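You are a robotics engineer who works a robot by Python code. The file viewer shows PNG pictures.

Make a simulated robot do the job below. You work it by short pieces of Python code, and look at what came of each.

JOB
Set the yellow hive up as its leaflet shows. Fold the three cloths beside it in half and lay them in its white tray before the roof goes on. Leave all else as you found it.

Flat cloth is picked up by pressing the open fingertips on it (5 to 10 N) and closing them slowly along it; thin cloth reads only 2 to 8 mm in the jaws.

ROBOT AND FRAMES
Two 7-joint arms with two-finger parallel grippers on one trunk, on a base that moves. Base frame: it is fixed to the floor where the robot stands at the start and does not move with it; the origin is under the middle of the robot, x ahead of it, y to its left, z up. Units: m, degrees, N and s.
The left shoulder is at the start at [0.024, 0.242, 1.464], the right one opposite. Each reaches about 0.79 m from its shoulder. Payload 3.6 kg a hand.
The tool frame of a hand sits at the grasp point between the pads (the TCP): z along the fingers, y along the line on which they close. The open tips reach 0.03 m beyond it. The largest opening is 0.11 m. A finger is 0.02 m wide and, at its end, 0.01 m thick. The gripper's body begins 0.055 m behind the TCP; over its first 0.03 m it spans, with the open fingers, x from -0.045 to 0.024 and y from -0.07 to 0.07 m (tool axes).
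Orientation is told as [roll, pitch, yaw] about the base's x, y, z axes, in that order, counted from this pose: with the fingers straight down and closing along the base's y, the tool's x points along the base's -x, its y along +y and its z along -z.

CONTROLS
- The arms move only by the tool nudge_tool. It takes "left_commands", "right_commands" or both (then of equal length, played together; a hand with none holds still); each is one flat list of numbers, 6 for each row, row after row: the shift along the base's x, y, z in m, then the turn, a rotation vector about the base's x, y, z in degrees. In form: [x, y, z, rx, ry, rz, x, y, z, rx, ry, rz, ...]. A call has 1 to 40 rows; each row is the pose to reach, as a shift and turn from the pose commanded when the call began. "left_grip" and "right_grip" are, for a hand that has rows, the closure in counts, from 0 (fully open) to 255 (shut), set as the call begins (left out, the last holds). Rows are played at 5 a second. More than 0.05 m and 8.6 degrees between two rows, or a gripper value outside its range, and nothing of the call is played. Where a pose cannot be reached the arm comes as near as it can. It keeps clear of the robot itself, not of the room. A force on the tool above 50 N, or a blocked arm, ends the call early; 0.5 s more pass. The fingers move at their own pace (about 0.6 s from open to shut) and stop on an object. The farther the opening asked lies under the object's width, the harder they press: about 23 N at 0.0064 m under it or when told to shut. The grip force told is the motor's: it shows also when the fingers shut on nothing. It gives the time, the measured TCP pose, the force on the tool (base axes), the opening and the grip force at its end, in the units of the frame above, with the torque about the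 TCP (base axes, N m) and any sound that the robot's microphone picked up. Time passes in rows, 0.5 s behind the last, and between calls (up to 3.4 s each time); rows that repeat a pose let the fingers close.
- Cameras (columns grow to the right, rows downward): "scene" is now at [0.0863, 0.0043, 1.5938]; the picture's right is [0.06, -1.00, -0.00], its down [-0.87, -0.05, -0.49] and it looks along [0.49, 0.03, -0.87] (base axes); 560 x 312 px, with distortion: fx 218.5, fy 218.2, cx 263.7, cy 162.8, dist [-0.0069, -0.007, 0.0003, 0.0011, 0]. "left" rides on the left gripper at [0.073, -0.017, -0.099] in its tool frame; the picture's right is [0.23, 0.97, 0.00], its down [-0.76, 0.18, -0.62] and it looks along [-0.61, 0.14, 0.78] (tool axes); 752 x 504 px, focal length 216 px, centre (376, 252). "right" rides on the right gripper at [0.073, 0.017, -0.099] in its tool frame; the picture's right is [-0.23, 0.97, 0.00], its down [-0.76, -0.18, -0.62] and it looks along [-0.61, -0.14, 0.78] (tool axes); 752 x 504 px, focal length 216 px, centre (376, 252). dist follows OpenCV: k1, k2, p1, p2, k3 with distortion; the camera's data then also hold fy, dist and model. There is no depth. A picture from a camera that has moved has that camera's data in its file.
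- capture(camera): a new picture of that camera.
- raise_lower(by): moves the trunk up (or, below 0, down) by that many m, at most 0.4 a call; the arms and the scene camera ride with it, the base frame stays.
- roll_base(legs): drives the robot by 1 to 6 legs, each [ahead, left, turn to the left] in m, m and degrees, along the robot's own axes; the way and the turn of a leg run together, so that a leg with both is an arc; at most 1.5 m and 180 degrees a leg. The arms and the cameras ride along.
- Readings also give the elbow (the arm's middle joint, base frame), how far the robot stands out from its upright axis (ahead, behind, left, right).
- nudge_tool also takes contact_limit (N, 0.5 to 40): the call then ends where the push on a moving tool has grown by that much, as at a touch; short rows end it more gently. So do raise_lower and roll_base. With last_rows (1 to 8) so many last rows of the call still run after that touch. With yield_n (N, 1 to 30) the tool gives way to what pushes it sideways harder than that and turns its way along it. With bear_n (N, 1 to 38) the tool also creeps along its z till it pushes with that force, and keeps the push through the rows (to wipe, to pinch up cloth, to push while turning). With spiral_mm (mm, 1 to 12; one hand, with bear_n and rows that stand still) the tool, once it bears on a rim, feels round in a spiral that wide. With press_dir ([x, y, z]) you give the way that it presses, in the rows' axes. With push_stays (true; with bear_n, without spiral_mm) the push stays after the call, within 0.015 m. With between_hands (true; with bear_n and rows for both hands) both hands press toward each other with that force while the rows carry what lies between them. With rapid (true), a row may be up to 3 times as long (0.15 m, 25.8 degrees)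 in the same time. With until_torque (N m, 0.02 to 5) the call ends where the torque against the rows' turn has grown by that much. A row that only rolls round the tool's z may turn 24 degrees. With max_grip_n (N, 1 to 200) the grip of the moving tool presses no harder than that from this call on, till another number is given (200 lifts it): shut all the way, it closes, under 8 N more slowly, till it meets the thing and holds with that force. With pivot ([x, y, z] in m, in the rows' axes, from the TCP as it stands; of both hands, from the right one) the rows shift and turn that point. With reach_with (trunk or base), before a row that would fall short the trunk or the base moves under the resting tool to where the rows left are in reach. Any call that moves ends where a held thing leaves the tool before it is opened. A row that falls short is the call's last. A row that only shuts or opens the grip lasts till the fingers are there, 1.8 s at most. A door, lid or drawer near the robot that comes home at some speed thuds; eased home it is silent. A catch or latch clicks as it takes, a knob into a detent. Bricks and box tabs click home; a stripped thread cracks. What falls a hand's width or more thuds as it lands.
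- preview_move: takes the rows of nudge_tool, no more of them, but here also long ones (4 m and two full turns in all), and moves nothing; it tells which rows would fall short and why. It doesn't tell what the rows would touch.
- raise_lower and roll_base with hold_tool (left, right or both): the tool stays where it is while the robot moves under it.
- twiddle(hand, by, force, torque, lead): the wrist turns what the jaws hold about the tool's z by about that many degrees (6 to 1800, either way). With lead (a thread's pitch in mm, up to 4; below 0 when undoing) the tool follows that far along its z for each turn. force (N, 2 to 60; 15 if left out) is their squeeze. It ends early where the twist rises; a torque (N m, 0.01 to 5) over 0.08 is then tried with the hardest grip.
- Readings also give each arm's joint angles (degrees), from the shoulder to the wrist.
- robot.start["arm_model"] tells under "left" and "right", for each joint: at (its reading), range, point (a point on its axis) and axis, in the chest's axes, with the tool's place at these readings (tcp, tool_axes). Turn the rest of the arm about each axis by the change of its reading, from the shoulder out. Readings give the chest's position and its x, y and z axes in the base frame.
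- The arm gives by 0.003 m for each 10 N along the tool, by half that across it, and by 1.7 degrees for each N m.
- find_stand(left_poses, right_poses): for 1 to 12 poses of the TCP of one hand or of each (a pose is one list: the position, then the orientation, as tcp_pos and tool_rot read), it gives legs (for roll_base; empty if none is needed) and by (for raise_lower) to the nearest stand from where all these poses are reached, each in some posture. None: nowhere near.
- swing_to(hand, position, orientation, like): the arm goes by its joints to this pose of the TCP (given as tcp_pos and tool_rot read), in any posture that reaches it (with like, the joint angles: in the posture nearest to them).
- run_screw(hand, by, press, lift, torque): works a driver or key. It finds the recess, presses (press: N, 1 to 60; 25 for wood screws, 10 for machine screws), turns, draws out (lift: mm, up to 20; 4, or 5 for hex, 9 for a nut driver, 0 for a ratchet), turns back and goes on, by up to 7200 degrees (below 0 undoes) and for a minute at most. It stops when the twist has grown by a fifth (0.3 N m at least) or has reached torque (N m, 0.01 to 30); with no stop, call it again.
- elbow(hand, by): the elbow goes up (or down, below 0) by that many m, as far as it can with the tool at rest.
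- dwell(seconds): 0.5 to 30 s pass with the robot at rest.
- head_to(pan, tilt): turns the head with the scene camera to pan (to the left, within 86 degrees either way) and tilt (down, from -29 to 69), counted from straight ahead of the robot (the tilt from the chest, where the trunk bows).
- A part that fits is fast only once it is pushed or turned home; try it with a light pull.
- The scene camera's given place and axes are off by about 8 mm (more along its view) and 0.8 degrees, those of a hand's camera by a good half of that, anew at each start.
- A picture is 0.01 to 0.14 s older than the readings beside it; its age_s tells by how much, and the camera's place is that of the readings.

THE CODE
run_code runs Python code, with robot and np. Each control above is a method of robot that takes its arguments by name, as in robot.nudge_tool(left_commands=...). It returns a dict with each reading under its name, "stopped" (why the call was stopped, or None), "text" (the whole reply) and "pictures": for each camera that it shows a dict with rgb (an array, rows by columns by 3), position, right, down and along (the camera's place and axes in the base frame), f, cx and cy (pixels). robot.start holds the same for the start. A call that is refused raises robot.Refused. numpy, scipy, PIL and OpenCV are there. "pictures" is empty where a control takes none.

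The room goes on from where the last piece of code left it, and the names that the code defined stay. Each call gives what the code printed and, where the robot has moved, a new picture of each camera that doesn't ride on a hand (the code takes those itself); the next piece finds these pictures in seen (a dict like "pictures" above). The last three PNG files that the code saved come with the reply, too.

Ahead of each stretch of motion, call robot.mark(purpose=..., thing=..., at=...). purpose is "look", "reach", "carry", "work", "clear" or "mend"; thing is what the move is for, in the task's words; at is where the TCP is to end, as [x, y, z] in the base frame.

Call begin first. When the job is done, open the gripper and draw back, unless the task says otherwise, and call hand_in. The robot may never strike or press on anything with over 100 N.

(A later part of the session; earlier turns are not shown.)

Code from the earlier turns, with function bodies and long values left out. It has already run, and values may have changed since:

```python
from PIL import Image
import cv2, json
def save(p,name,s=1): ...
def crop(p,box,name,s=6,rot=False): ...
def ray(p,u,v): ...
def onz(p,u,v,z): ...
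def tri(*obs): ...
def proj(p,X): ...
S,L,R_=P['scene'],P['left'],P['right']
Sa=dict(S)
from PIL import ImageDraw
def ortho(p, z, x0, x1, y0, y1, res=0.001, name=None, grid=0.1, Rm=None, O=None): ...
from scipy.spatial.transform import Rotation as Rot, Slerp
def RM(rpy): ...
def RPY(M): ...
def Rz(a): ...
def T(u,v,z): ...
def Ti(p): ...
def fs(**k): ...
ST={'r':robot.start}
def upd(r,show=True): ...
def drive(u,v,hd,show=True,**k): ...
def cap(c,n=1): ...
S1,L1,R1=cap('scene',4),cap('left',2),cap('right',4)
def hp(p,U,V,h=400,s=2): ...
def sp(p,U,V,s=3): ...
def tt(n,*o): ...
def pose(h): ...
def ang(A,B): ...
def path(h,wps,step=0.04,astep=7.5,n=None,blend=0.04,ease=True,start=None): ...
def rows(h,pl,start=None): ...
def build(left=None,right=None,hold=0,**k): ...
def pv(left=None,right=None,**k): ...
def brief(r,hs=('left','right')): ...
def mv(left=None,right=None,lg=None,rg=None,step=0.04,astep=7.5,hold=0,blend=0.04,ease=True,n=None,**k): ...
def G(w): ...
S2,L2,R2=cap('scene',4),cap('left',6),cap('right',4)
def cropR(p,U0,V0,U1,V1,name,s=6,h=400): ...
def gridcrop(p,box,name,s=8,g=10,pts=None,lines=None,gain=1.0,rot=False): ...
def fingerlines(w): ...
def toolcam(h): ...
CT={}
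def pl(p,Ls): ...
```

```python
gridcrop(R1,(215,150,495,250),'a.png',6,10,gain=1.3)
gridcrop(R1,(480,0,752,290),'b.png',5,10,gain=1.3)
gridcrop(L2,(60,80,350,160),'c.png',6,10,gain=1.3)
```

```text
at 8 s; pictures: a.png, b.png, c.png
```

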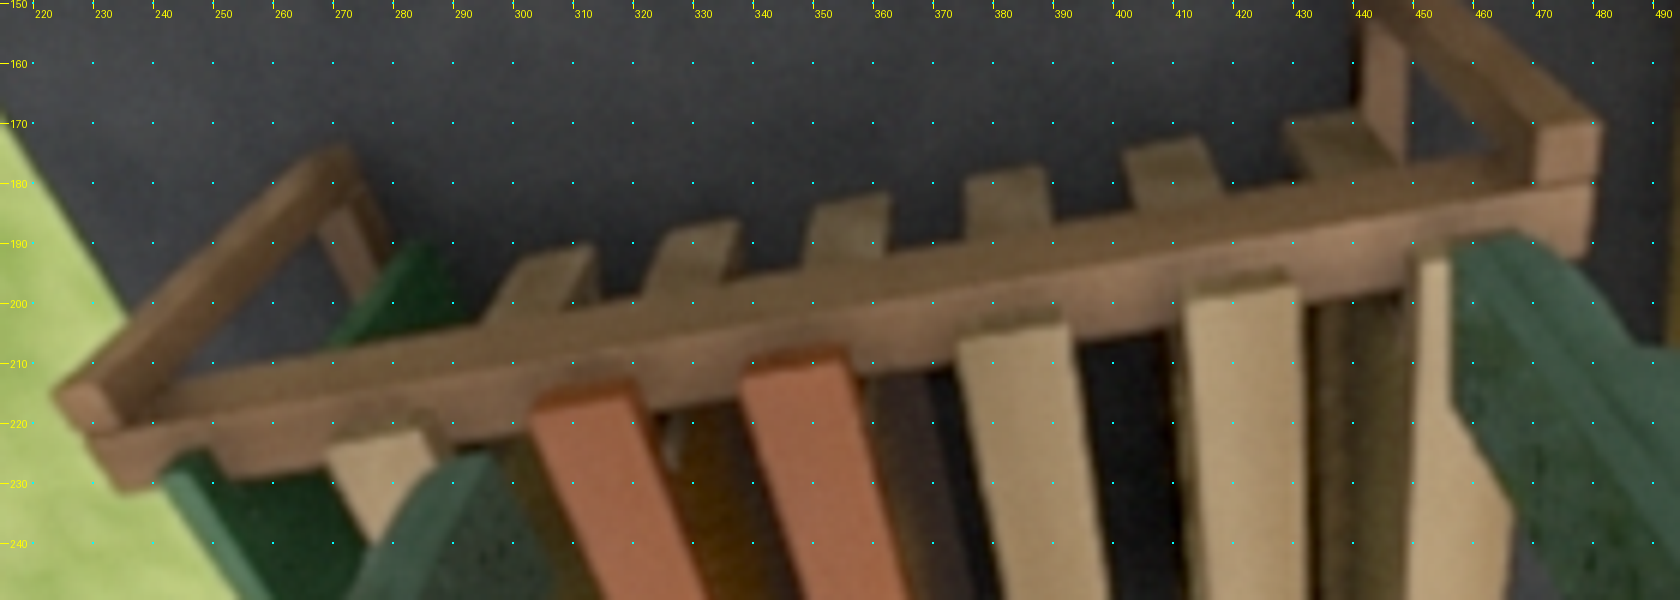

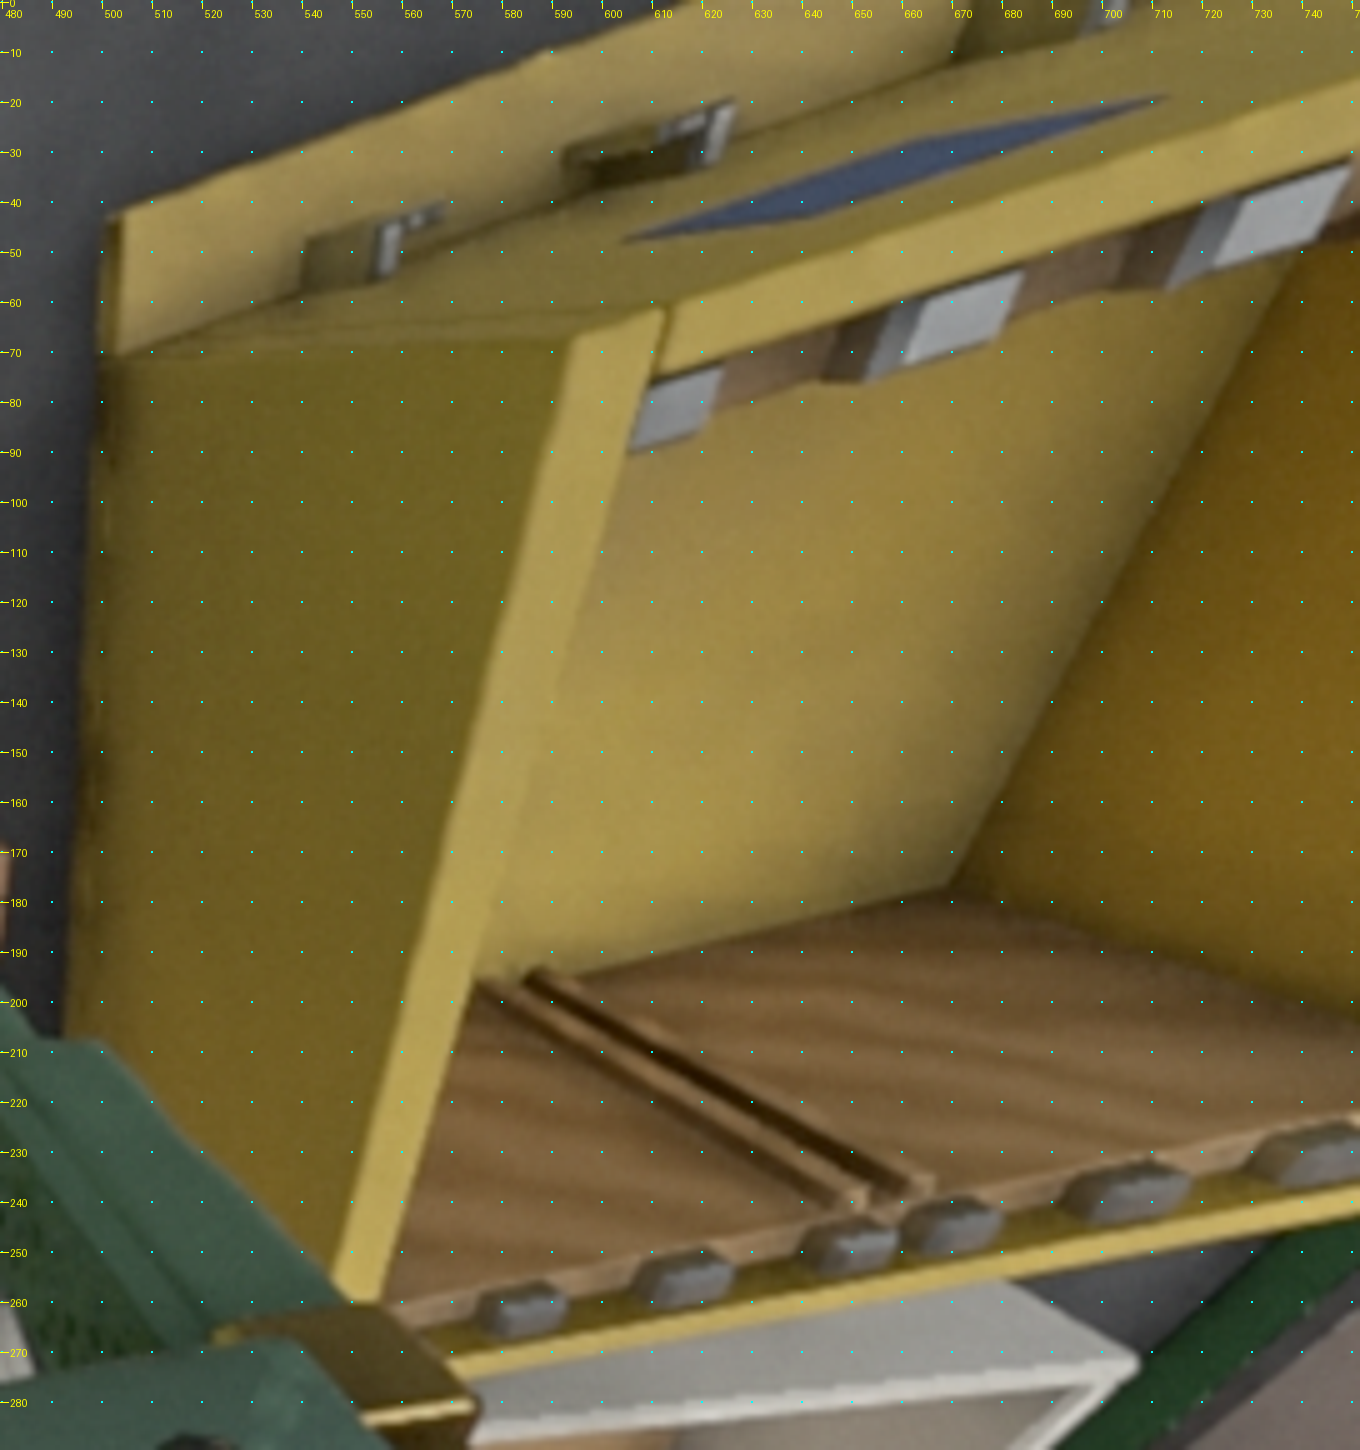

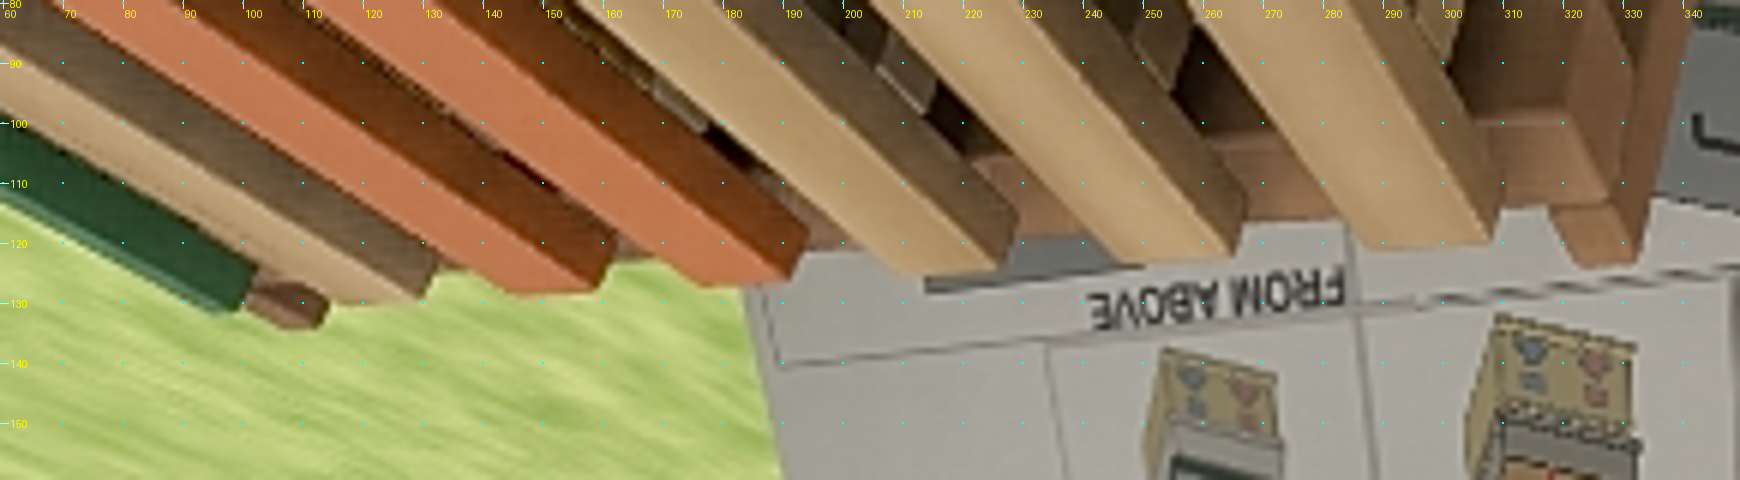

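```python
from scipy.optimize import least_squares
PIC={'S2':('scene',S2),'L1':('left',L1),'L2':('left',L2),'R1':('right',R1),'R2':('right',R2),'L0':('left',L),'R0':('right',R_),'S1':('scene',S1),'S0':('scene',Sa),
     'Lt':('left',CT['left']),'Rt':('right',CT['right'])}
OBS=[]
def add(pic,org,s,d,sig=0.5):
    for k,(X,Y) in d.items(): OBS.append((pic,k,org[0]+X/s-.5,org[1]+Y/s-.5,sig))
add('L1',(245,40),9,{'top FR':(84,272),'board R':(498,55),'blk F R 3':(326,508),'blk F R 2':(716,585),'blk F R 1':(1098,659),'blk F R 0':(1453,727),'brk R 1':(779,317),'brk R 0':(1229,410)})
add('L1',(400,70),9,{'blk F L 0':(265,498),'blk F L 1':(599,563),'blk F L 2':(932,629),'blk F L 3':(1245,690),'top FL':(1503,580),'board L':(984,193),'brk L 0':(314,241),'brk L 1':(721,326)})
add('L1',(275,205),8,{'top BR':(66,583),'top BL':(1517,738),'blk B R 3':(175,523),'blk B R 2':(382,546),'blk B R 1':(586,568),'blk B R 0':(778,590),'blk B L 0':(891,603),'blk B L 1':(1076,624),'blk B L 2':(1262,645),'blk B L 3':(1440,664),'floor R':(311,113),'floor L':(1320,252)})
add('S2',(190,95),6,{'top FL':(72,641),'top FR':(810,643),'top BR':(738,166),'board L':(135,802),'board R':(738,802),
 'blk F L 3':(128,605),'blk F L 2':(223,606),'blk F L 1':(320,606),'blk F L 0':(413,607),'blk F R 0':(467,608),'blk F R 1':(562,608),'blk F R 2':(658,609),'blk F R 3':(753,610),
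 'blk B L 1':(342,191),'blk B L 0':(419,191),'blk B R 0':(464,191),'blk B R 1':(542,192),'blk B R 2':(622,192),'blk B R 3':(699,193),'floor L':(206,353),'floor R':(668,355),
 'fr 0 B C':(964,100),'fr 1 B C':(1051,104),'fr 2 B C':(1135,113),'fr 3 B C':(1217,120),'fr 4 B C':(1301,129),'fr 5 B C':(1389,136),'fr 6 B C':(1477,143),
 'fr 0 F C':(1008,480),'fr 1 F C':(1109,490),'fr 2 F C':(1208,501),'fr 3 F C':(1308,511),'fr 4 F C':(1409,523),'fr 5 F C':(1514,533),'fr 6 F C':(1613,543)})
add('R1',(215,150),6,{'fr 6 F C':(170,477),'fr 5 F R':(327,447),'fr 5 F L':(422,430),'fr 4 F R':(531,410),'fr 4 F L':(631,393),'fr 3 F R':(739,376),'fr 3 F L':(842,359),'fr 2 F R':(958,340),'fr 2 F L':(1067,323),'fr 1 F R':(1185,303),'fr 1 F L':(1299,285),'fr 0 F R':(1421,262)})
add('R1',(480,0),5,{'top FR':(573,339),'board R':(124,212),'blk F R 2':(963,317),'blk F R 1':(1281,215),'blk B R 2':(527,1315),'blk B R 1':(690,1282),'blk B R 0':(858,1251),'blk B L 0':(962,1229),'blk B L 1':(1137,1197),'floor L':(950,886),'brk R 1':(388,250),'brk R 0':(720,133)},0.8)
add('R2',(260,0),6,{'fr 6 F R':(229,313),'fr 6 F L':(282,297),'fr 5 F R':(496,229),'fr 5 F L':(644,178),'fr 4 F R':(826,121),'fr 4 F L':(985,68)})
add('R2',(340,200),6,{'fr 6 B C':(184,358),'fr 5 B R':(322,335),'fr 5 B L':(409,320),'fr 3 B R':(698,266),'fr 3 B L':(788,252),'fr 2 B R':(898,231),'fr 2 B L':(995,214),'fr 1 B R':(1103,197),'fr 1 B L':(1208,178),'fr 0 B R':(1318,156)})
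add('L2',(60,80),6,{'fr 0 B R':(1367,247),'fr 0 B L':(1490,242),'fr 1 B R':(1117,262),'fr 1 B L':(1232,256),'fr 2 B R':(899,275),'fr 2 B L':(998,269),'fr 3 B R':(702,287),'fr 3 B L':(788,280),'fr 4 B R':(513,295),'fr 4 B L':(597,288),'fr 5 B R':(340,305),'fr 5 B L':(421,299),'fr 6 B C':(226,313)},0.7)
add('L0',(0,0),2,{'top FR':(189,489),'board L':(629,290),'board R':(324,363)},1.0)
add('R0',(0,0),2,{'top FL':(1172,390),'board L':(1019,280),'board R':(728,474),'top BL':(1218,615)},1.0)
add('S0',(0,0),3,{'top FR':(1140,435),'top BR':(1023,290),'board L':(897,596),'board R':(1099,517)},0.8)
add('S1',(0,0),3,{'top FR':(945,630),'top FL':(635,627),'board L':(657,696),'board R':(919,696)},0.8)
add('Lt',(-.5,-.5),1,{'tip .01 -.055':(290.3,191),'tip -.01 -.055':(290.3,217),'tip .01 .055':(458.5,225),'tip -.01 .055':(447.5,245.5)},1.2)
add('Rt',(-.5,-.5),1,{'tip .01 .055':(458,191.5),'tip -.01 .055':(457.5,218),'tip .01 -.055':(297,226.5),'tip .01 .025':(410,202),'tip -.01 .025':(413,227),'tip .01 -.025':(336,218),'tip -.01 -.025':(345,240)},1.2)
add('Lt',(180,170),4,{'bolt -1 1':(114,524),'bolt -1 0':(474,571),'bolt 1 0':(1204,666),'bolt 1 1':(1456,696)},0.7)
add('Rt',(200,170),4,{'bolt -1 1':(108,662),'bolt -1 0':(336,629),'bolt 1 0':(979,537),'bolt 1 1':(1284,493)},0.7)
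PR={} # name:(init,sigma)
def par(n,v,s): PR[n]=(v,s)
for n,v in dict(hx=.6,hy=-.19,zt=.95,a=.135,b=.15,c=.115,zb=.945,y0=.01,y1=.045,y2=.085,y3=.125,e=.17,zf=.785,g=.11,bi=.135,kb=.142,zk=.81,k0=.04,k1=.1,kx=.79,ky=-.5,kz=.94,FL=.24,FW=.022,DW=.008,DL=.24,dz=.94,bx=.024,bz=-.06,by0=.025,by1=.05).items(): par(n,v,1.)
par('hyaw',26,50);par('kyaw',19,50)
for j in range(7): par('v%d'%j,.13-.045*j,.05);par('u%d'%j,0,.002);par('t%d'%j,0,0.7)
for c,sp_,sr in(('scene',.007,.7),('left',.004,.4),('right',.004,.4)):
    for i in range(3): par('m%s%d'%(c,i),0,sp_*(1.3 if i==2 else .6));par('r%s%d'%(c,i),0,sr*.8)
def picpars(k):
    if k in('Lt','Rt'):return
    for i in range(3): par('p%s%d'%(k,i),0,.002 if k[0]!='S' else .0015);par('q%s%d'%(k,i),0,.2 if k[0]!='S' else .15)
for k in PIC: picpars(k)
def fix(p,c,q,k=None):
    C=np.stack([p['right'],p['down'],p['along']],1)
    pos=p['position']+C@np.array([q['m%s%d'%(c,i)] for i in range(3)])
    C=C@Rot.from_rotvec([q['r%s%d'%(c,i)] for i in range(3)],degrees=True).as_matrix()
    if k and 'p%s0'%k in q:
        pos=pos+[q['p%s%d'%(k,i)] for i in range(3)];C=Rot.from_rotvec([q['q%s%d'%(k,i)] for i in range(3)],degrees=True).as_matrix()@C
    o=dict(p);o.update(position=pos,right=C[:,0],down=C[:,1],along=C[:,2]);return o
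def Hp(q,x,y,z): return Rz(q['hyaw'])@np.array([x,y,0])+[q['hx'],q['hy'],z]
SG={'F':-1,'B':1,'L':1,'R':-1,'C':0}
def pt(q,k):
    w=k.split()
    if w[0]=='top': return Hp(q,SG[w[1][0]]*q['a'],SG[w[1][1]]*q['b'],q['zt'])
    if w[0]=='board': return Hp(q,-q['e'],SG[w[1]]*q['b'],q['zf'])
    if w[0]=='floor': return Hp(q,q['g'],SG[w[1]]*q['bi'],q['zf'])
    if w[0]=='blk': return Hp(q,SG[w[1]]*q['c'],SG[w[2]]*q['y'+w[3]],q['zb'])
    if w[0]=='brk': return Hp(q,-q['kb'],SG[w[1]]*q['k'+w[2]],q['zk'])
    if w[0]=='fr':
        j=int(w[1]);l,W,z=(q['FL'],q['FW'],q['kz']) if j<6 else(q['DL'],q['DW'],q['dz'])
        return Rz(q['kyaw'])@(Rz(q['t%d'%j])@np.array([SG[w[2]]*l/2,SG[w[3]]*W/2,0])+[q['u%d'%j],q['v%d'%j],0])+[q['kx'],q['ky'],z]
    if w[0]=='tip': return np.array([float(w[1]),float(w[2]),.03])
    if w[0]=='bolt': return np.array([q['bx'],int(w[1])*q['by'+w[2]],q['bz']])
    if w[0]=='free': return np.array([q[w[1]+a] for a in '_x _y _z'.split()])
    return EXTRA(q,w)
def solve(x0=None):
    N=list(PR);m=np.array([PR[n][0] for n in N],float);s=np.array([PR[n][1] for n in N],float)
    def res(x,split=False):
        q=dict(zip(N,x));cams={k:fix(p,c,q,k) for k,(c,p) in PIC.items()};cache={}
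        r=[]
        for pic,k,u,v,sg in OBS:
            if k not in cache: cache[k]=pt(q,k)
            r.append((proj(cams[pic],cache[k])[0]-[u,v])/sg)
        r=np.array(r)
        return r if split else np.concatenate([r.ravel(),(x-m)/s])
    xi=np.array([x0.get(n,PR[n][0]) for n in N],float) if x0 else m
    o=least_squares(res,xi,x_scale=np.minimum(s,np.where(s>.1,np.where(s==1,.01,1),s)),loss='soft_l1',f_scale=2,max_nfev=15)
    r=res(o.x,True);print('rms',np.sqrt((r**2).mean()))
    for ob,e in zip(OBS,r):
        if np.abs(e).max()>2.5: print(ob[:2],e*ob[4])
    return dict(zip(N,o.x))
Q=solve()
print({k:round(v,4) for k,v in Q.items()})
```

```text
rms 2.5106803092702643
('L1', 'board R') [ 1.7693 -2.0433]
('L1', 'blk F R 3') [3.525  0.9968]
('L1', 'blk F R 2') [2.883  0.6571]
('L1', 'blk F R 1') [1.8704 0.4083]
('L1', 'brk R 1') [ 5.4154 -0.8062]
('L1', 'brk R 0') [ 0.9989 -1.6667]
('L1', 'blk F L 2') [-1.4929 -0.6258]
('L1', 'blk F L 3') [-1.5139 -0.7147]
('L1', 'top FL') [ 2.4724 -0.4113]
('L1', 'board L') [ 1.1093 -1.8806]
('L1', 'brk L 0') [ 0.3386 -1.9427]
('L1', 'brk L 1') [-3.3263 -2.751 ]
('L1', 'top BR') [1.4404 1.3087]
('L1', 'top BL') [-0.6187  1.6613]
('L1', 'blk B R 3') [2.121  0.9099]
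('L1', 'blk B R 2') [1.5926 0.933 ]
('L1', 'floor R') [2.2395 0.0488]
('S2', 'top FL') [2.6362 0.7826]
('S2', 'board L') [2.862  0.8021]
('S2', 'blk F L 3') [3.0507 1.5077]
('S2', 'blk F L 2') [2.6653 1.2875]
('S2', 'blk F L 1') [2.0857 1.2313]
('S2', 'blk F L 0') [1.46   1.0093]
('S2', 'blk F R 0') [1.6234 0.8076]
('S2', 'floor L') [2.8128 0.9004]
('S2', 'fr 6 B C') [-1.475 -0.156]
('S2', 'fr 5 F C') [-1.514  -0.5564]
('R1', 'fr 4 F L') [-1.4688  1.0569]
('R1', 'blk F R 1') [-2.8559  1.646 ]
('R1', 'blk B R 2') [2.0986 4.1102]
('R1', 'blk B R 1') [2.0785 4.484 ]
('R1', 'blk B R 0') [1.0307 4.4631]
('R1', 'blk B L 0') [1.043  4.8858]
('R1', 'blk B L 1') [1.1101 4.5843]
('R1', 'floor L') [-4.0549  2.318 ]
('R1', 'brk R 0') [-7.4147  1.5045]
('R2', 'fr 6 B C') [0.1756 1.7471]
('R2', 'fr 3 B R') [0.1629 1.4514]
('R2', 'fr 2 B R') [0.1939 1.4302]
('R2', 'fr 2 B L') [0.1282 1.4418]
('R2', 'fr 0 B R') [0.9413 1.5295]
('L2', 'fr 0 B L') [ 0.2752 -1.8948]
('L2', 'fr 1 B R') [ 1.1255 -1.9338]
('L2', 'fr 1 B L') [ 0.5682 -1.9338]
('L2', 'fr 2 B R') [ 0.6514 -2.1182]
('L2', 'fr 2 B L') [ 1.0094 -2.0249]
('L2', 'fr 3 B R') [-0.098  -2.3012]
('L2', 'fr 3 B L') [ 0.9054 -1.9594]
('L2', 'fr 4 B R') [ 0.8372 -1.8355]
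('L2', 'fr 5 B R') [ 1.5968 -2.0468]
('R0', 'top BL') [1.6656 3.2356]
('S1', 'top FL') [2.1986 1.3604]
('S1', 'board L') [2.7576 0.5196]
('Lt', 'tip -.01 .055') [-3.1926  2.4624]
('Lt', 'bolt -1 1') [-2.1865  0.6585]
('Lt', 'bolt -1 0') [-4.7002  0.432 ]
('Lt', 'bolt 1 0') [-7.6978  0.3257]
('Lt', 'bolt 1 1') [-8.8637  0.9704]
{'hx': np.float64(0.593), 'hy': np.float64(-0.1926), 'zt': np.float64(0.9476), 'a': np.float64(0.1314), 'b': np.float64(0.154), 'c': np.float64(0.1153), 'zb': np.float64(0.9421), 'y0': np.float64(0.012), 'y1': np.float64(0.0508), 'y2': np.float64(0.0915), 'y3': np.float64(0.1318), 'e': np.float64(0.164), 'zf': np.float64(0.7872), 'g': np.float64(0.1092), 'bi': np.float64(0.1379), 'kb': np.float64(0.1397), 'zk': np.float64(0.8119), 'k0': np.float64(0.0384), 'k1': np.float64(0.1019), 'kx': np.float64(0.8022), 'ky': np.float64(-0.5047), 'kz': np.float64(0.94), 'FL': np.float64(0.2343), 'FW': np.float64(0.0209), 'DW': np.float64(0.0079), 'DL': np.float64(0.2358), 'dz': np.float64(0.9401), 'bx': np.float64(0.0218), 'bz': np.float64(-0.0627), 'by0': np.float64(0.0255), 'by1': np.float64(0.0463), 'hyaw': np.float64(25.6152), 'kyaw': np.float64(18.9648), 'v0': np.float64(0.099), 'u0': np.float64(0.0), 't0': np.float64(-0.034), 'v1': np.float64(0.0545), 'u1': np.float64(-0.0), 't1': np.float64(-0.0243), 'v2': np.float64(0.01), 'u2': np.float64(-0.0), 't2': np.float64(-0.0214), 'v3': np.float64(-0.0346), 'u3': np.float64(-0.0), 't3': np.float64(-0.0207), 'v4': np.float64(-0.0795), 'u4': np.float64(0.0001), 't4': np.float64(-0.0049), 'v5': np.float64(-0.1241), 'u5': np.float64(0.0001), 't5': np.float64(-0.011), 'v6': np.float64(-0.1691), 'u6': np.float64(0.0003), 't6': np.float64(-0.0094), 'mscene0': np.float64(0.0016), 'rscene0': np.float64(-0.4852), 'mscene1':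 np.float64(0.0024), 'rscene1': np.float64(0.3146), 'mscene2': np.float64(-0.0004), 'rscene2': np.float64(0.0368), 'mleft0': np.float64(0.0003), 'rleft0': np.float64(-0.0107), 'mleft1': np.float64(-0.0002), 'rleft1': np.float64(0.0881), 'mleft2': np.float64(0.0024), 'rleft2': np.float64(0.0704), 'mright0': np.float64(-0.0004), 'rright0': np.float64(-0.0618), 'mright1': np.float64(0.0006), 'rright1': np.float64(-0.0314), 'mright2': np.float64(-0.004), 'rright2': np.float64(0.0575), 'pS20': np.float64(-0.0001), 'qS20': np.float64(-0.0247), 'pS21': np.float64(-0.0002), 'qS21': np.float64(0.0223), 'pS22': np.float64(-0.0001), 'qS22': np.float64(-0.0108), 'pL10': np.float64(0.0001), 'qL10': np.float64(0.0298), 'pL11': np.float64(0.0006), 'qL11': np.float64(-0.0048), 'pL12': np.float64(0.0001), 'qL12': np.float64(0.0121), 'pL20': np.float64(-0.0001), 'qL20': np.float64(0.021), 'pL21': np.float64(0.0003), 'qL21': np.float64(0.0173), 'pL22': np.float64(-0.0004), 'qL22': np.float64(0.0108), 'pR10': np.float64(0.0005), 'qR10': np.float64(-0.002), 'pR11': np.float64(-0.0001), 'qR11': np.float64(-0.0308), 'pR12': np.float64(0.0002), 'qR12': np.float64(-0.0216), 'pR20': np.float64(-0.0004), 'qR20': np.float64(0.0093), 'pR21': np.float64(0.0001), 'qR21': np.float64(0.0104), 'pR22': np.float64(0.0004), 'qR22': np.float64(-0.0008), 'pL00': np.float64(-0.0), 'qL00': np.float64(0.0022), 'pL01': np.float64(0.0), 'qL01': np.float64(0.0029), 'pL02': np.float64(-0.0), 'qL02': np.float64(0.0007), 'pR00': np.float64(0.0), 'qR00': np.float64(0.0005), 'pR01': np.float64(-0.0), 'qR01': np.float64(-0.0035), 'pR02': np.float64(0.0), 'qR02': np.float64(-0.0006), 'pS10': np.float64(-0.0), 'qS10': np.float64(-0.0041), 'pS11': np.float64(-0.0), 'qS11': np.float64(0.0008), 'pS12': np.float64(-0.0), 'qS12':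 np.float64(-0.0008), 'pS00': np.float64(-0.0), 'qS00': np.float64(-0.0024), 'pS01': np.float64(-0.0), 'qS01': np.float64(0.0014), 'pS02': np.float64(0.0), 'qS02': np.float64(-0.0018)}
at 8 s; pictures: none, as the robot has not moved
```

```python
def solve(x0=None,thr=2.5,it=8):
    N=list(PR);m=np.array([PR[n][0] for n in N],float);s=np.array([PR[n][1] for n in N],float)
    by={}
    for i,o in enumerate(OBS): by.setdefault(o[0],[]).append(i)
    UV=np.array([o[2:4] for o in OBS]);SGm=np.array([o[4] for o in OBS])[:,None];keys=set(o[1] for o in OBS)
    def res(x):
        q=dict(zip(N,x));P={k:pt(q,k) for k in keys};r=np.zeros((len(OBS),2))
        for pic,ix in by.items():
            c,p=PIC[pic];r[ix]=proj(fix(p,c,q,pic),np.array([P[OBS[i][1]] for i in ix]))
        return (r-UV)/SGm
    x=np.array([x0.get(n,PR[n][0]) for n in N],float) if x0 else m.copy()
    for k in range(it):
        r=res(x);w=np.ones_like(r) if k<2 else 1/np.sqrt(np.sqrt(1+(r/2)**2))
        J=np.stack([((res(x+1e-6*e)-r)*w).ravel()/1e-6 for e in np.eye(len(x))],1)
        H=J.T@J+np.diag(1/s**2);x=x-np.linalg.solve(H,J.T@(r*w).ravel()+(x-m)/s**2)
    r=res(x);print('rms',np.sqrt((r**2).mean()))
    for ob,e in zip(OBS,r):
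        if np.abs(e).max()>thr: print(ob[:2],e*ob[4])
    global SD;SD=dict(zip(N,np.sqrt(np.diag(np.linalg.inv(H)))))
    return dict(zip(N,map(float,x)))
def showq(Q,names=None): print(', '.join('%s %.4f±%.4f'%(k,Q[k],SD[k]) for k in (names or Q) if names or not(k[0] in'pq')))
Q=solve(Q);showq(Q)
for k in PIC:
    if 'p%s0'%k in Q: print(k,[round(Q['p%s%d'%(k,i)]*1000,1) for i in range(3)],[round(Q['q%s%d'%(k,i)],2) for i in range(3)])
```

```text
rms 0.5668819984321436
hx 0.5932±0.0013, hy -0.1938±0.0012, zt 0.9464±0.0015, a 0.1288±0.0006, b 0.1536±0.0006, c 0.1133±0.0005, zb 0.9433±0.0016, y0 0.0119±0.0003, y1 0.0514±0.0003, y2 0.0925±0.0005, y3 0.1329±0.0007, e 0.1589±0.0008, zf 0.7899±0.0021, g 0.1100±0.0011, bi 0.1411±0.0009, kb 0.1351±0.0006, zk 0.8201±0.0021, k0 0.0380±0.0005, k1 0.1062±0.0006, kx 0.8135±0.0064, ky -0.5326±0.0179, kz 0.9391±0.0016, FL 0.2338±0.0012, FW 0.0210±0.0002, DW 0.0078±0.0006, DL 0.2342±0.0014, dz 0.9400±0.0018, bx 0.0223±0.0009, bz -0.0618±0.0009, by0 0.0254±0.0004, by1 0.0462±0.0008, hyaw 25.3964±0.1416, kyaw 18.9800±0.2892, v0 0.1292±0.0189, u0 0.0000±0.0010, t0 0.0420±0.3006, v1 0.0845±0.0189, u1 0.0002±0.0009, t1 0.0019±0.2804, v2 0.0398±0.0189, u2 -0.0000±0.0008, t2 0.0706±0.2710, v3 -0.0051±0.0189, u3 0.0001±0.0008, t3 0.0851±0.2685, v4 -0.0496±0.0189, u4 -0.0000±0.0008, t4 0.0360±0.3012, v5 -0.0945±0.0189, u5 -0.0001±0.0009, t5 -0.0331±0.2685, v6 -0.1394±0.0189, u6 -0.0001±0.0010, t6 -0.1121±0.2997, mscene0 0.0032±0.0023, rscene0 -0.1148±0.1854, mscene1 0.0080±0.0023, rscene1 0.5973±0.1783, mscene2 0.0106±0.0025, rscene2 -0.2885±0.1752, mleft0 -0.0013±0.0004, rleft0 -0.1480±0.1619, mleft1 -0.0007±0.0004, rleft1 0.1774±0.1360, mleft2 0.0042±0.0007, rleft2 0.2486±0.1075, mright0 -0.0007±0.0004, rright0 -0.6009±0.1607, mright1 -0.0012±0.0005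, rright1 0.1439±0.1453, mright2 -0.0033±0.0008, rright2 0.2817±0.1171
S2 [-0.2, -0.3, -0.6] [0.0, -0.03, 0.03]
L1 [0.2, 1.3, 0.1] [0.07, 0.04, -0.01]
L2 [-1.4, 2.1, -2.0] [0.03, 0.08, -0.05]
R1 [0.2, -2.1, 0.9] [0.15, -0.35, -0.06]
R2 [0.1, -0.4, 1.9] [-0.1, 0.05, -0.01]
L0 [0.8, 0.2, -0.1] [0.02, -0.07, 0.11]
R0 [1.2, 0.0, 0.6] [-0.1, -0.04, -0.06]
S1 [-0.1, -0.0, -0.2] [-0.01, -0.0, 0.01]
S0 [-0.3, -0.3, 0.0] [-0.03, 0.03, -0.04]
at 8 s; pictures: none, as the robot has not moved
```

```python
def cam(k): return fix(PIC[k][1],PIC[k][0],Q,k)
def onplane(p,u,v,n,d):
    o,r=ray(p,u,v);n=np.array(n,float);return o+r*(d-o@n)/(r@n)
for u,v in[(272,187.5),(256,205),(242,206),(187,259)]: print(onplane(cam('Lt'),u,v,[1,0,0],.01))
for j in range(7): print(j,Ti(pt(Q,'fr %d C C'%j)))
print('hive',Ti(Hp(Q,0,0,Q['zt'])))
# frame/divider bottoms (near end), from R1
kn=Rz(Q['kyaw'])@np.array([0,1,0])
for j,(X,Y) in {6:(415,241),5:(555,248),4:(703,224),3:(850,198),2:(1003,171),1:(1160,143),0:(1320,117)}.items():
    c=pt(Q,'fr %d C C'%j);p=tri((cam('R1'),215+X/6-.5,150+Y/6-.5),(cam('S2'),190+{6:1397,5:1397,4:1328,3:1245,2:1162,1:1080,0:997}[j]/6-.5,95+{6:633,5:633,4:607,3:598,2:588,1:579,0:570}[j]/6-.5))
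    print(j,Ti(p[0])-Ti(c),p[0][2],p[1])
d=pt(Q,'fr 6 C C');h=Hp(Q,0,0,0)
pv(left=[(T(0.55,-0.36,1.10),[0,-20,5]),(T(0.47,-0.09,1.06),[-20,0,15])])
pv(right=[([d[0],d[1],.95],[0,0,19]),([d[0],d[1],1.13],None),([h[0],h[1],1.13],[0,0,25.4]),([h[0],h[1],.95],None)])
hl=Hp(Q,0,.113,0)
pv(right=[([d[0],d[1],1.13],None),([hl[0],hl[1],1.13],[0,0,25.4]),([hl[0],hl[1],.95],None)])
```

```text
[ 0.01   -0.0638  0.0267]
[ 0.01   -0.0636  0.0045]
[ 0.01   -0.0686  0.0011]
[ 0.01   -0.0686 -0.0383]
0 [ 0.5958 -0.6392  0.9391]
1 [ 0.596  -0.6839  0.9391]
2 [ 0.5958 -0.7286  0.9391]
3 [ 0.5959 -0.7735  0.9391]
4 [ 0.5957 -0.818   0.9391]
5 [ 0.5956 -0.8629  0.9391]
6 [ 0.5956 -0.9078  0.94  ]
hive [ 0.4978 -0.3764  0.9464]
6 [-0.1023 -0.0058 -0.1565] 0.7835725008717446 [0.0001, 0.0001]
5 [-0.1451  0.0364 -0.0377] 0.9014313228487378 [0.0094, 0.0094]
4 [-0.1448  0.0282 -0.0267] 0.9124010694683482 [0.0057, 0.0057]
3 [-0.1395  0.0129 -0.0396] 0.8995735530416777 [0.0051, 0.0051]
2 [-0.1351  0.001  -0.049 ] 0.8901194880370594 [0.0044, 0.0044]
1 [-0.1321 -0.0086 -0.0563] 0.8828412621010965 [0.0041, 0.0041]
0 [-0.1285 -0.0167 -0.0638] 0.8753566963655333 [0.004, 0.004]
every row is in reach
right hand would fall short: row 15, 16, 17, 18, 19, 20, 21, 22, 23, 24, 25, 26, 27 (row 15: joint 5, 6 at its end (1 is at the shoulder); short by 0.04 m and 1.0 degrees; the last pose is in reach with the trunk moved by 0.05 m; with reach_with the robot looks for a place from which the rows are in reach)
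right hand would fall short: row 9, 10, 11, 12, 13, 14, 15, 16, 17, 18, 19, 20, 21, 22, 23, 24 (row 9: joint 5, 6 at its end (1 is at the shoulder); short by 0.03 m and 0.0 degrees; the last pose is in reach with the trunk moved by -0.3 m; with reach_with the robot looks for a place from which the rows are in reach)
at 8 s; pictures: scene
```

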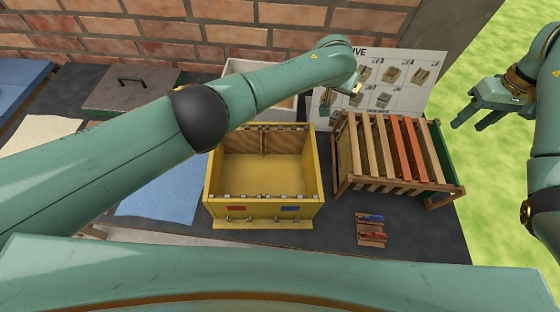

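```python
AM=robot.start['arm_model']
def chest():
    return np.array(ST['r']['chest position']),np.array(ST['r']['chest axes']).T
def fk(h,qd,ch=None,full=False):
    m=AM[h];R=np.eye(3);t=np.zeros(3);pts=[];ax=[]
    for a,p,q0,q in zip(m['axis'],m['point'],m['at'],qd):
        a=np.array(a)/np.linalg.norm(a);p=np.array(p)
        pts.append(R@p+t);ax.append(R@a)
        Ri=Rot.from_rotvec(a*np.radians(q-q0)).as_matrix()
        t=R@(p-Ri@p)+t;R=R@Ri
    cp,C=ch or chest()
    P=C@(R@np.array(m['tcp'])+t)+cp;M=C@R@np.array(m['tool_axes']).T
    if full: return P,M,[C@x+cp for x in pts],[C@x for x in ax]
    return P,M
for h in('left','right'):
    P_,M_=fk(h,ST['r'][h+'_joint angles']);print(ST['r'][h+'_joint angles'],P_-pose(h)[0],ang(M_,pose(h)[1]))
def ik(h,p,M,q0,ch=None,it=60,center=0.15):
    q=np.array(q0,float);rg=np.array(AM[h]['range']);mid=rg.mean(1);half=(rg[:,1]-rg[:,0])/2
    for i in range(it):
        P,R,pts,ax=fk(h,q,ch,True)
        e=np.concatenate([p-P,0.3*Rot.from_matrix(M@R.T).as_rotvec()])
        J=np.array([np.concatenate([np.cross(a,P-x),0.3*a]) for a,x in zip(ax,pts)]).T
        Ji=J.T@np.linalg.inv(J@J.T+1e-4*np.eye(6))
        z=-center*((q-mid)/half)**7 if i<it-10 else np.zeros(7)
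        dq=np.degrees(Ji@e+(np.eye(7)-Ji@J)@z);dq*=min(1,15/np.abs(dq).max()) if np.abs(dq).max()>0 else 1
        q=np.clip(q+dq,rg[:,0],rg[:,1])
    P,R,pts,ax=fk(h,q,ch,True)
    return q,np.linalg.norm(p-P)+0.003*ang(M,R),pts[3]
KP={'div lo':([d[0],d[1],.95],19),'div hi':([d[0],d[1],1.13],19),'f0 hi':([*pt(Q,'fr 0 C C')[:2],1.13],19),'R hi':([*Hp(Q,0,-.113,0)[:2],1.13],25.4),'C hi':([h_[0] for h_ in [Hp(Q,0,0,0)]]+[Hp(Q,0,0,0)[1],1.13],25.4),'L hi':([hl[0],hl[1],1.13],25.4),'L lo':([hl[0],hl[1],.95],25.4)}
for pitch in(0,-20):
  for dz in (0,.06):
    print('pitch',pitch,'dz',dz);q=ST['r']['right_joint angles'];cp,C=chest()
    for k,(p,yw) in KP.items():
        q,e,el=ik('right',np.array(p),RM([0,pitch,yw]),q,(cp+[0,0,dz],C));print(' ',k,q.round(),round(e,4),Ti(el).round(2))
```

```text
[65.9, -20.3, -69.1, 37.1, 45.8, -62.0, 53.6] [-0.0004  0.0003  0.0007] 0.08996441519392302
[38.9, 37.7, -2.4, 76.5, 151.3, 151.7, 112.4] [-0.0001  0.0004  0.0008] 0.1721966591234718
pitch 0 dz 0
  div lo [ 50.  11.  53.  49. 114. 109. 102.] 0.0 [ 0.37 -0.72  1.17]
  div hi [ 80.  -0.  77.  69.  66. 120.  76.] 0.0 [ 0.44 -0.66  1.29]
  f0 hi [ 55. -23.  38.  91.  53. 163.  72.] 0.0665 [ 0.38 -0.54  1.2 ]
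  R hi [ 41. -23.  18. 117.  13. 164.  59.] 0.4259 [ 0.33 -0.53  1.15]
  C hi [ 37. -23.   8. 108.  -9. 164.  72.] 0.5922 [ 0.31 -0.53  1.13]
  L hi [  91.  -12.  -95.   70. -121.  102. -134.] 0.0 [ 0.43 -0.55  1.35]
  L lo [  72.  -18. -108.   51. -121.   82. -133.] 0.0 [ 0.39 -0.52  1.25]
pitch 0 dz 0.06
  div lo [ 53.  15.  63.  30. 114.  88. 114.] 0.0 [ 0.38 -0.75  1.24]
  div hi [ 70.   1.  72.  66.  78. 118.  81.] 0.0 [ 0.43 -0.67  1.3 ]
  f0 hi [ 46. -23.  31.  88.  74. 153.  88.] 0.0061 [ 0.35 -0.53  1.22]
  R hi [ 29. -23.  11. 108.  43. 164.  73.] 0.2742 [ 0.28 -0.53  1.17]
  C hi [ 25. -23.  -1.  99.  40. 164.  88.] 0.3598 [ 0.26 -0.52  1.16]
  L hi [ 25. -23.  -7.  88.  36. 164. 100.] 0.4745 [ 0.26 -0.52  1.16]
  L lo [ 32. -23. -21.  41. 133. 101. 172.] 0.1647 [ 0.29 -0.51  1.18]
pitch -20 dz 0
  div lo [ 48.   0.  69.  71. 126.  97.  90.] 0.0 [ 0.37 -0.67  1.15]
  div hi [ 72.  -5.  74.  87.  90. 119.  68.] 0.0 [ 0.43 -0.64  1.26]
  f0 hi [ 38. -21.  19. 108.  89. 152.  93.] 0.0 [ 0.32 -0.54  1.13]
  R hi [ 21. -23.  -9. 120.  68. 164.  91.] 0.0953 [ 0.24 -0.52  1.09]
  C hi [ 23. -23. -28. 107.  75. 164. 117.] 0.0799 [ 0.25 -0.51  1.1 ]
  L hi [ 42. -23. -50.  86. 114. 156. 164.] 0.0159 [ 0.32 -0.5   1.15]
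  L lo [ 16. -23. -33.  70. 120. 102. 172.] 0.1329 [ 0.22 -0.51  1.09]
pitch -20 dz 0.06
  div lo [ 51.   2.  81.  59. 127.  80.  92.] 0.0 [ 0.37 -0.68  1.21]
  div hi [ 66.  -4.  76.  84. 100. 112.  73.] 0.0 [ 0.42 -0.64  1.28]
  f0 hi [ 28.  -9.   9. 105. 115. 141. 117.] 0.0 [ 0.29 -0.6   1.15]
  R hi [ 16. -15. -18. 117. 102. 150. 124.] 0.0 [ 0.23 -0.56  1.13]
  C hi [ 22. -18. -35. 104. 106. 147. 147.] 0.0 [ 0.25 -0.54  1.15]
  L hi [ 32. -23. -47.  83. 120. 136. 172.] 0.0306 [ 0.28 -0.5   1.18]
  L lo [ 15. -23. -24.  60. 121.  86. 172.] 0.1875 [ 0.21 -0.52  1.14]
at 8 s; pictures: none, as the robot has not moved
```

```python
import time
def rod(a,t):
    K=np.array([[0,-a[2],a[1]],[a[2],0,-a[0]],[-a[1],a[0],0]]);return np.eye(3)+np.sin(t)*K+(1-np.cos(t))*K@K
AX={h:[np.array(a)/np.linalg.norm(a) for a in AM[h]['axis']] for h in AM};PT={h:np.array(AM[h]['point']) for h in AM}
def fk(h,qd,ch=None,full=False):
    m=AM[h];R=np.eye(3);t=np.zeros(3);pts=[];ax=[]
    for a,p,q0,q in zip(AX[h],PT[h],m['at'],qd):
        pts.append(R@p+t);ax.append(R@a);Ri=rod(a,np.radians(q-q0));t=R@(p-Ri@p)+t;R=R@Ri
    cp,C=ch or chest()
    P=C@(R@np.array(m['tcp'])+t)+cp;M=C@R@np.array(m['tool_axes']).T
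    if full: return P,M,np.array(pts)@C.T+cp,np.array(ax)@C.T
    return P,M
def ik(h,p,M,q0,ch=None,it=40,center=0.15):
    q=np.array(q0,float);rg=np.array(AM[h]['range']);mid=rg.mean(1);half=(rg[:,1]-rg[:,0])/2;ch=ch or chest()
    for i in range(it):
        P,R,pts,ax=fk(h,q,ch,True)
        e=np.concatenate([p-P,0.3*cv2.Rodrigues(M@R.T)[0].ravel()])
        J=np.concatenate([np.cross(ax,P-pts),0.3*ax],1).T
        Ji=J.T@np.linalg.inv(J@J.T+1e-4*np.eye(6))
        z=-center*((q-mid)/half)**7 if i<it-6 else np.zeros(7)
        dq=np.degrees(Ji@e+(np.eye(7)-Ji@J)@z);dq*=min(1,20/(np.abs(dq).max()+1e-9))
        q=np.clip(q+dq,rg[:,0],rg[:,1])
    P,R,pts,ax=fk(h,q,ch,True)
    return q,np.linalg.norm(p-P)+0.003*ang(M,R),pts[3]
def allik(h,p,M,ch=None,n=40,seed=0):
    rg=np.array(AM[h]['range']);rs=np.random.RandomState(seed);out=[]
    for i in range(n):
        q0=rs.uniform(rg[:,0],rg[:,1]);q0[:4]=rs.uniform([0,-10,-100,40],[90,70,100,110])
        q,e,el=ik(h,np.array(p),M,q0,ch)
        if e<.002 and not any(np.abs(q-o[0]).max()<30 for o in out): out.append((q,el,np.minimum(q-rg[:,0],rg[:,1]-q).min()))
    return sorted(out,key=lambda o:-o[2])
t0=time.time()
for k in['div lo','R hi','C hi','L hi','L lo']:
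    p,yw=KP[k];print(k)
    for q,el,m in allik('right',p,RM([0,0,yw]))[:6]: print('  ',q.round(),Ti(el).round(2),round(m))
print(time.time()-t0)
```

```text
div lo
   [ 48.  48. -46.  49.  91. -93.  24.] [ 0.32 -0.86  1.21] 47
   [  43.   19.   30.   49.   31. -114.    6.] [ 0.35 -0.76  1.15] 42
   [  76.   52. -111.   49.  124.  -68.   17.] [ 0.35 -0.87  1.29] 36
   [ 52.  10.  57.  49. 110. 107. 101.] [ 0.38 -0.72  1.17] 33
   [  56.    8.   67.   49.  -14. -103.  -17.] [ 0.39 -0.71  1.19] 31
   [ 79.   8. 117.  49. -75. -74. -36.] [ 0.43 -0.71  1.27] 30
R hi
   [  80.   29.  -82.  105.  120. -117.  110.] [ 0.42 -0.76  1.3 ] 39
   [  93.   29.  -98.  105. -121.   99. -138.] [ 0.43 -0.76  1.36] 34
   [ 118.   19. -129.  105.  -88.   66. -130.] [ 0.42 -0.72  1.47] 18
C hi
   [  81.    9.  -83.   92.  119. -117.  117.] [ 0.44 -0.66  1.3 ] 32
   [  94.    9.  -99.   92. -118.   98. -131.] [ 0.45 -0.66  1.36] 32
   [ 118.   -1. -127.   92.  -78.   65. -126.] [ 0.42 -0.61  1.47] 20
L hi
   [  80.  -12.  -81.   70.  115. -119.  117.] [ 0.42 -0.55  1.3 ] 11
   [  94.  -12. -100.   70. -114.   98. -132.] [ 0.43 -0.54  1.36] 11
L lo
   [  71.  -18. -106.   51. -124.   83. -134.] [ 0.39 -0.52  1.24] 5
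   [  48.  -19.  -64.   51.   68. -109.   92.] [ 0.34 -0.51  1.17] 4
2.248873710632324
at 8 s; pictures: none, as the robot has not moved
```

```python
tgt=np.array([d[0],d[1],1.04])
qt,e,el=ik('right',tgt,RM([0,0,19]),[60,48,-60,62,100,-105,25]);print(qt.round(),e,Ti(el))
q=qt
for k,(p,yw) in KP.items():
    q,e,el=ik('right',np.array(p),RM([0,0,yw]),q);print(' ',k,q.round(),round(e,4),Ti(el).round(2))
q0=np.array(ST['r']['right_joint angles'])
for s in np.linspace(0,1,9): print(Ti(fk('right',q0+(qt-q0)*s)[0]))
```

```text
[  58.   58.  -57.   63.  105. -102.   35.] 1.3897197527930463e-08 [ 0.3083 -0.8966  1.264 ]
  div lo [ 52.  50. -55.  49.  96. -89.  23.] 0.0 [ 0.32 -0.87  1.22]
  div hi [  69.   62.  -59.   69.  115. -117.   45.] 0.0 [ 0.31 -0.91  1.3 ]
  f0 hi [  80.   44.  -78.   91.  119. -114.   86.] 0.0 [ 0.38 -0.84  1.31]
  R hi [  87.   29.  -90.  105.  119. -108.  107.] 0.0 [ 0.42 -0.77  1.33]
  C hi [  89.   10.  -93.   92.  120. -105.  112.] 0.0 [ 0.45 -0.66  1.34]
  L hi [  87.  -11.  -91.   70.  120. -108.  112.] 0.0 [ 0.43 -0.55  1.33]
  L lo [ 62. -16. -90.  51.  90. -94.  95.] 0.0 [ 0.38 -0.52  1.21]
[ 0.5848 -0.8696  1.0806]
[ 0.6287 -0.9664  1.116 ]
[ 0.6861 -1.0113  1.1973]
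[ 0.7439 -0.9858  1.276 ]
[ 0.7851 -0.909   1.3055]
[ 0.7935 -0.8271  1.266 ]
[ 0.7599 -0.7886  1.1763]
[ 0.688  -0.8191  1.0839]
[ 0.5956 -0.9078  1.04  ]
at 8 s; pictures: none, as the robot has not moved
```

```python
robot.mark(purpose='clear',thing="the hive's leaflet",at=list(T(0.47,-0.09,1.06)))
mv(left=[(T(0.55,-0.36,1.10),[0,-20,5]),(T(0.47,-0.09,1.06),[-20,0,15])],blend=0.1)
robot.mark(purpose='reach',thing='green divider',at=[d[0],d[1],.95])
r=robot.swing_to(hand='right',position=list(map(float,tgt)),orientation=[0,0,19],like=list(map(float,qt)));upd(r,False);brief(r);print(r['right_joint angles'])
def snap(k,c,n=3):
    p=cap(c,n);PIC[k]=(c,p);return p
snap('R3','right');snap('L3','left');snap('S3','scene')
def rackl(q):
    Ls=[]
    for j in range(7):
        c=[pt(q,'fr %d %s'%(j,s)) for s in('F L','F R','B R','B L')];Ls+=[(c[i],c[(i+1)%4]) for i in range(4)]
    return Ls
def hivel(q):
    Ls=[];c=[pt(q,'top '+s) for s in('FL','FR','BR','BL')];Ls+=[(c[i],c[(i+1)%4]) for i in range(4)]
    for sx in(-1,1):
        for sy in(-1,1):
            for k in range(4):
                w=.005 if k==0 else .0062
                c=[Hp(q,sx*q['c']+a*.005,sy*q['y%d'%k]+b*w,q['zb']) for a,b in((1,1),(1,-1),(-1,-1),(-1,1))];Ls+=[(c[i],c[(i+1)%4]) for i in range(4)]
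    return Ls
def pl(p,Ls):
    o=[]
    for a,b in Ls:
        da,db=(a-p['position'])@p['along'],(b-p['position'])@p['along']
        if da>.01 and db>.01: o.append((proj(p,a)[0],proj(p,b)[0]))
    return o
gridcrop(PIC['R3'][1],(200,0,640,310),'r.png',3,20,lines=pl(cam('R3'),rackl(Q)),gain=1.3)
gridcrop(PIC['L3'][1],(0,0,752,400),'l.png',2,0,lines=pl(cam('L3'),hivel(Q)),gain=1.3)
```

```text
t 11.0 stopped: None
left T [ 0.4699 -0.0894  1.0601] rot [-20.0, -0.1, 15.1] F [-0.2, 0.3, 0.0] M [-0.02, -0.04, 0.01] w 0.11 g 0.0 elb [0.21 0.09 1.22]
>> ["left joints allow a turn about the tool's z of: [260.0, -120.0]"]
t 16.1 stopped: None
left T [ 0.4702 -0.0895  1.06  ] rot [-19.9, -0.2, 15.1] F [-0.3, 0.2, 0.1] M [-0.03, -0.04, 0.02] w 0.11 g 0.0 elb [0.21 0.09 1.21]
right T [ 0.5964 -0.9077  1.0392] rot [0.2, -0.1, 18.9] F [0.1, 0.2, -0.5] M [-0.03, 0.01, -0.01] w 0.05 g 0.0 elb [ 0.31 -0.9   1.26]
[58.2, 58.2, -57.2, 62.9, 105.3, -102.1, 35.1]
at 16 s; pictures: scene, r.png, l.png
```

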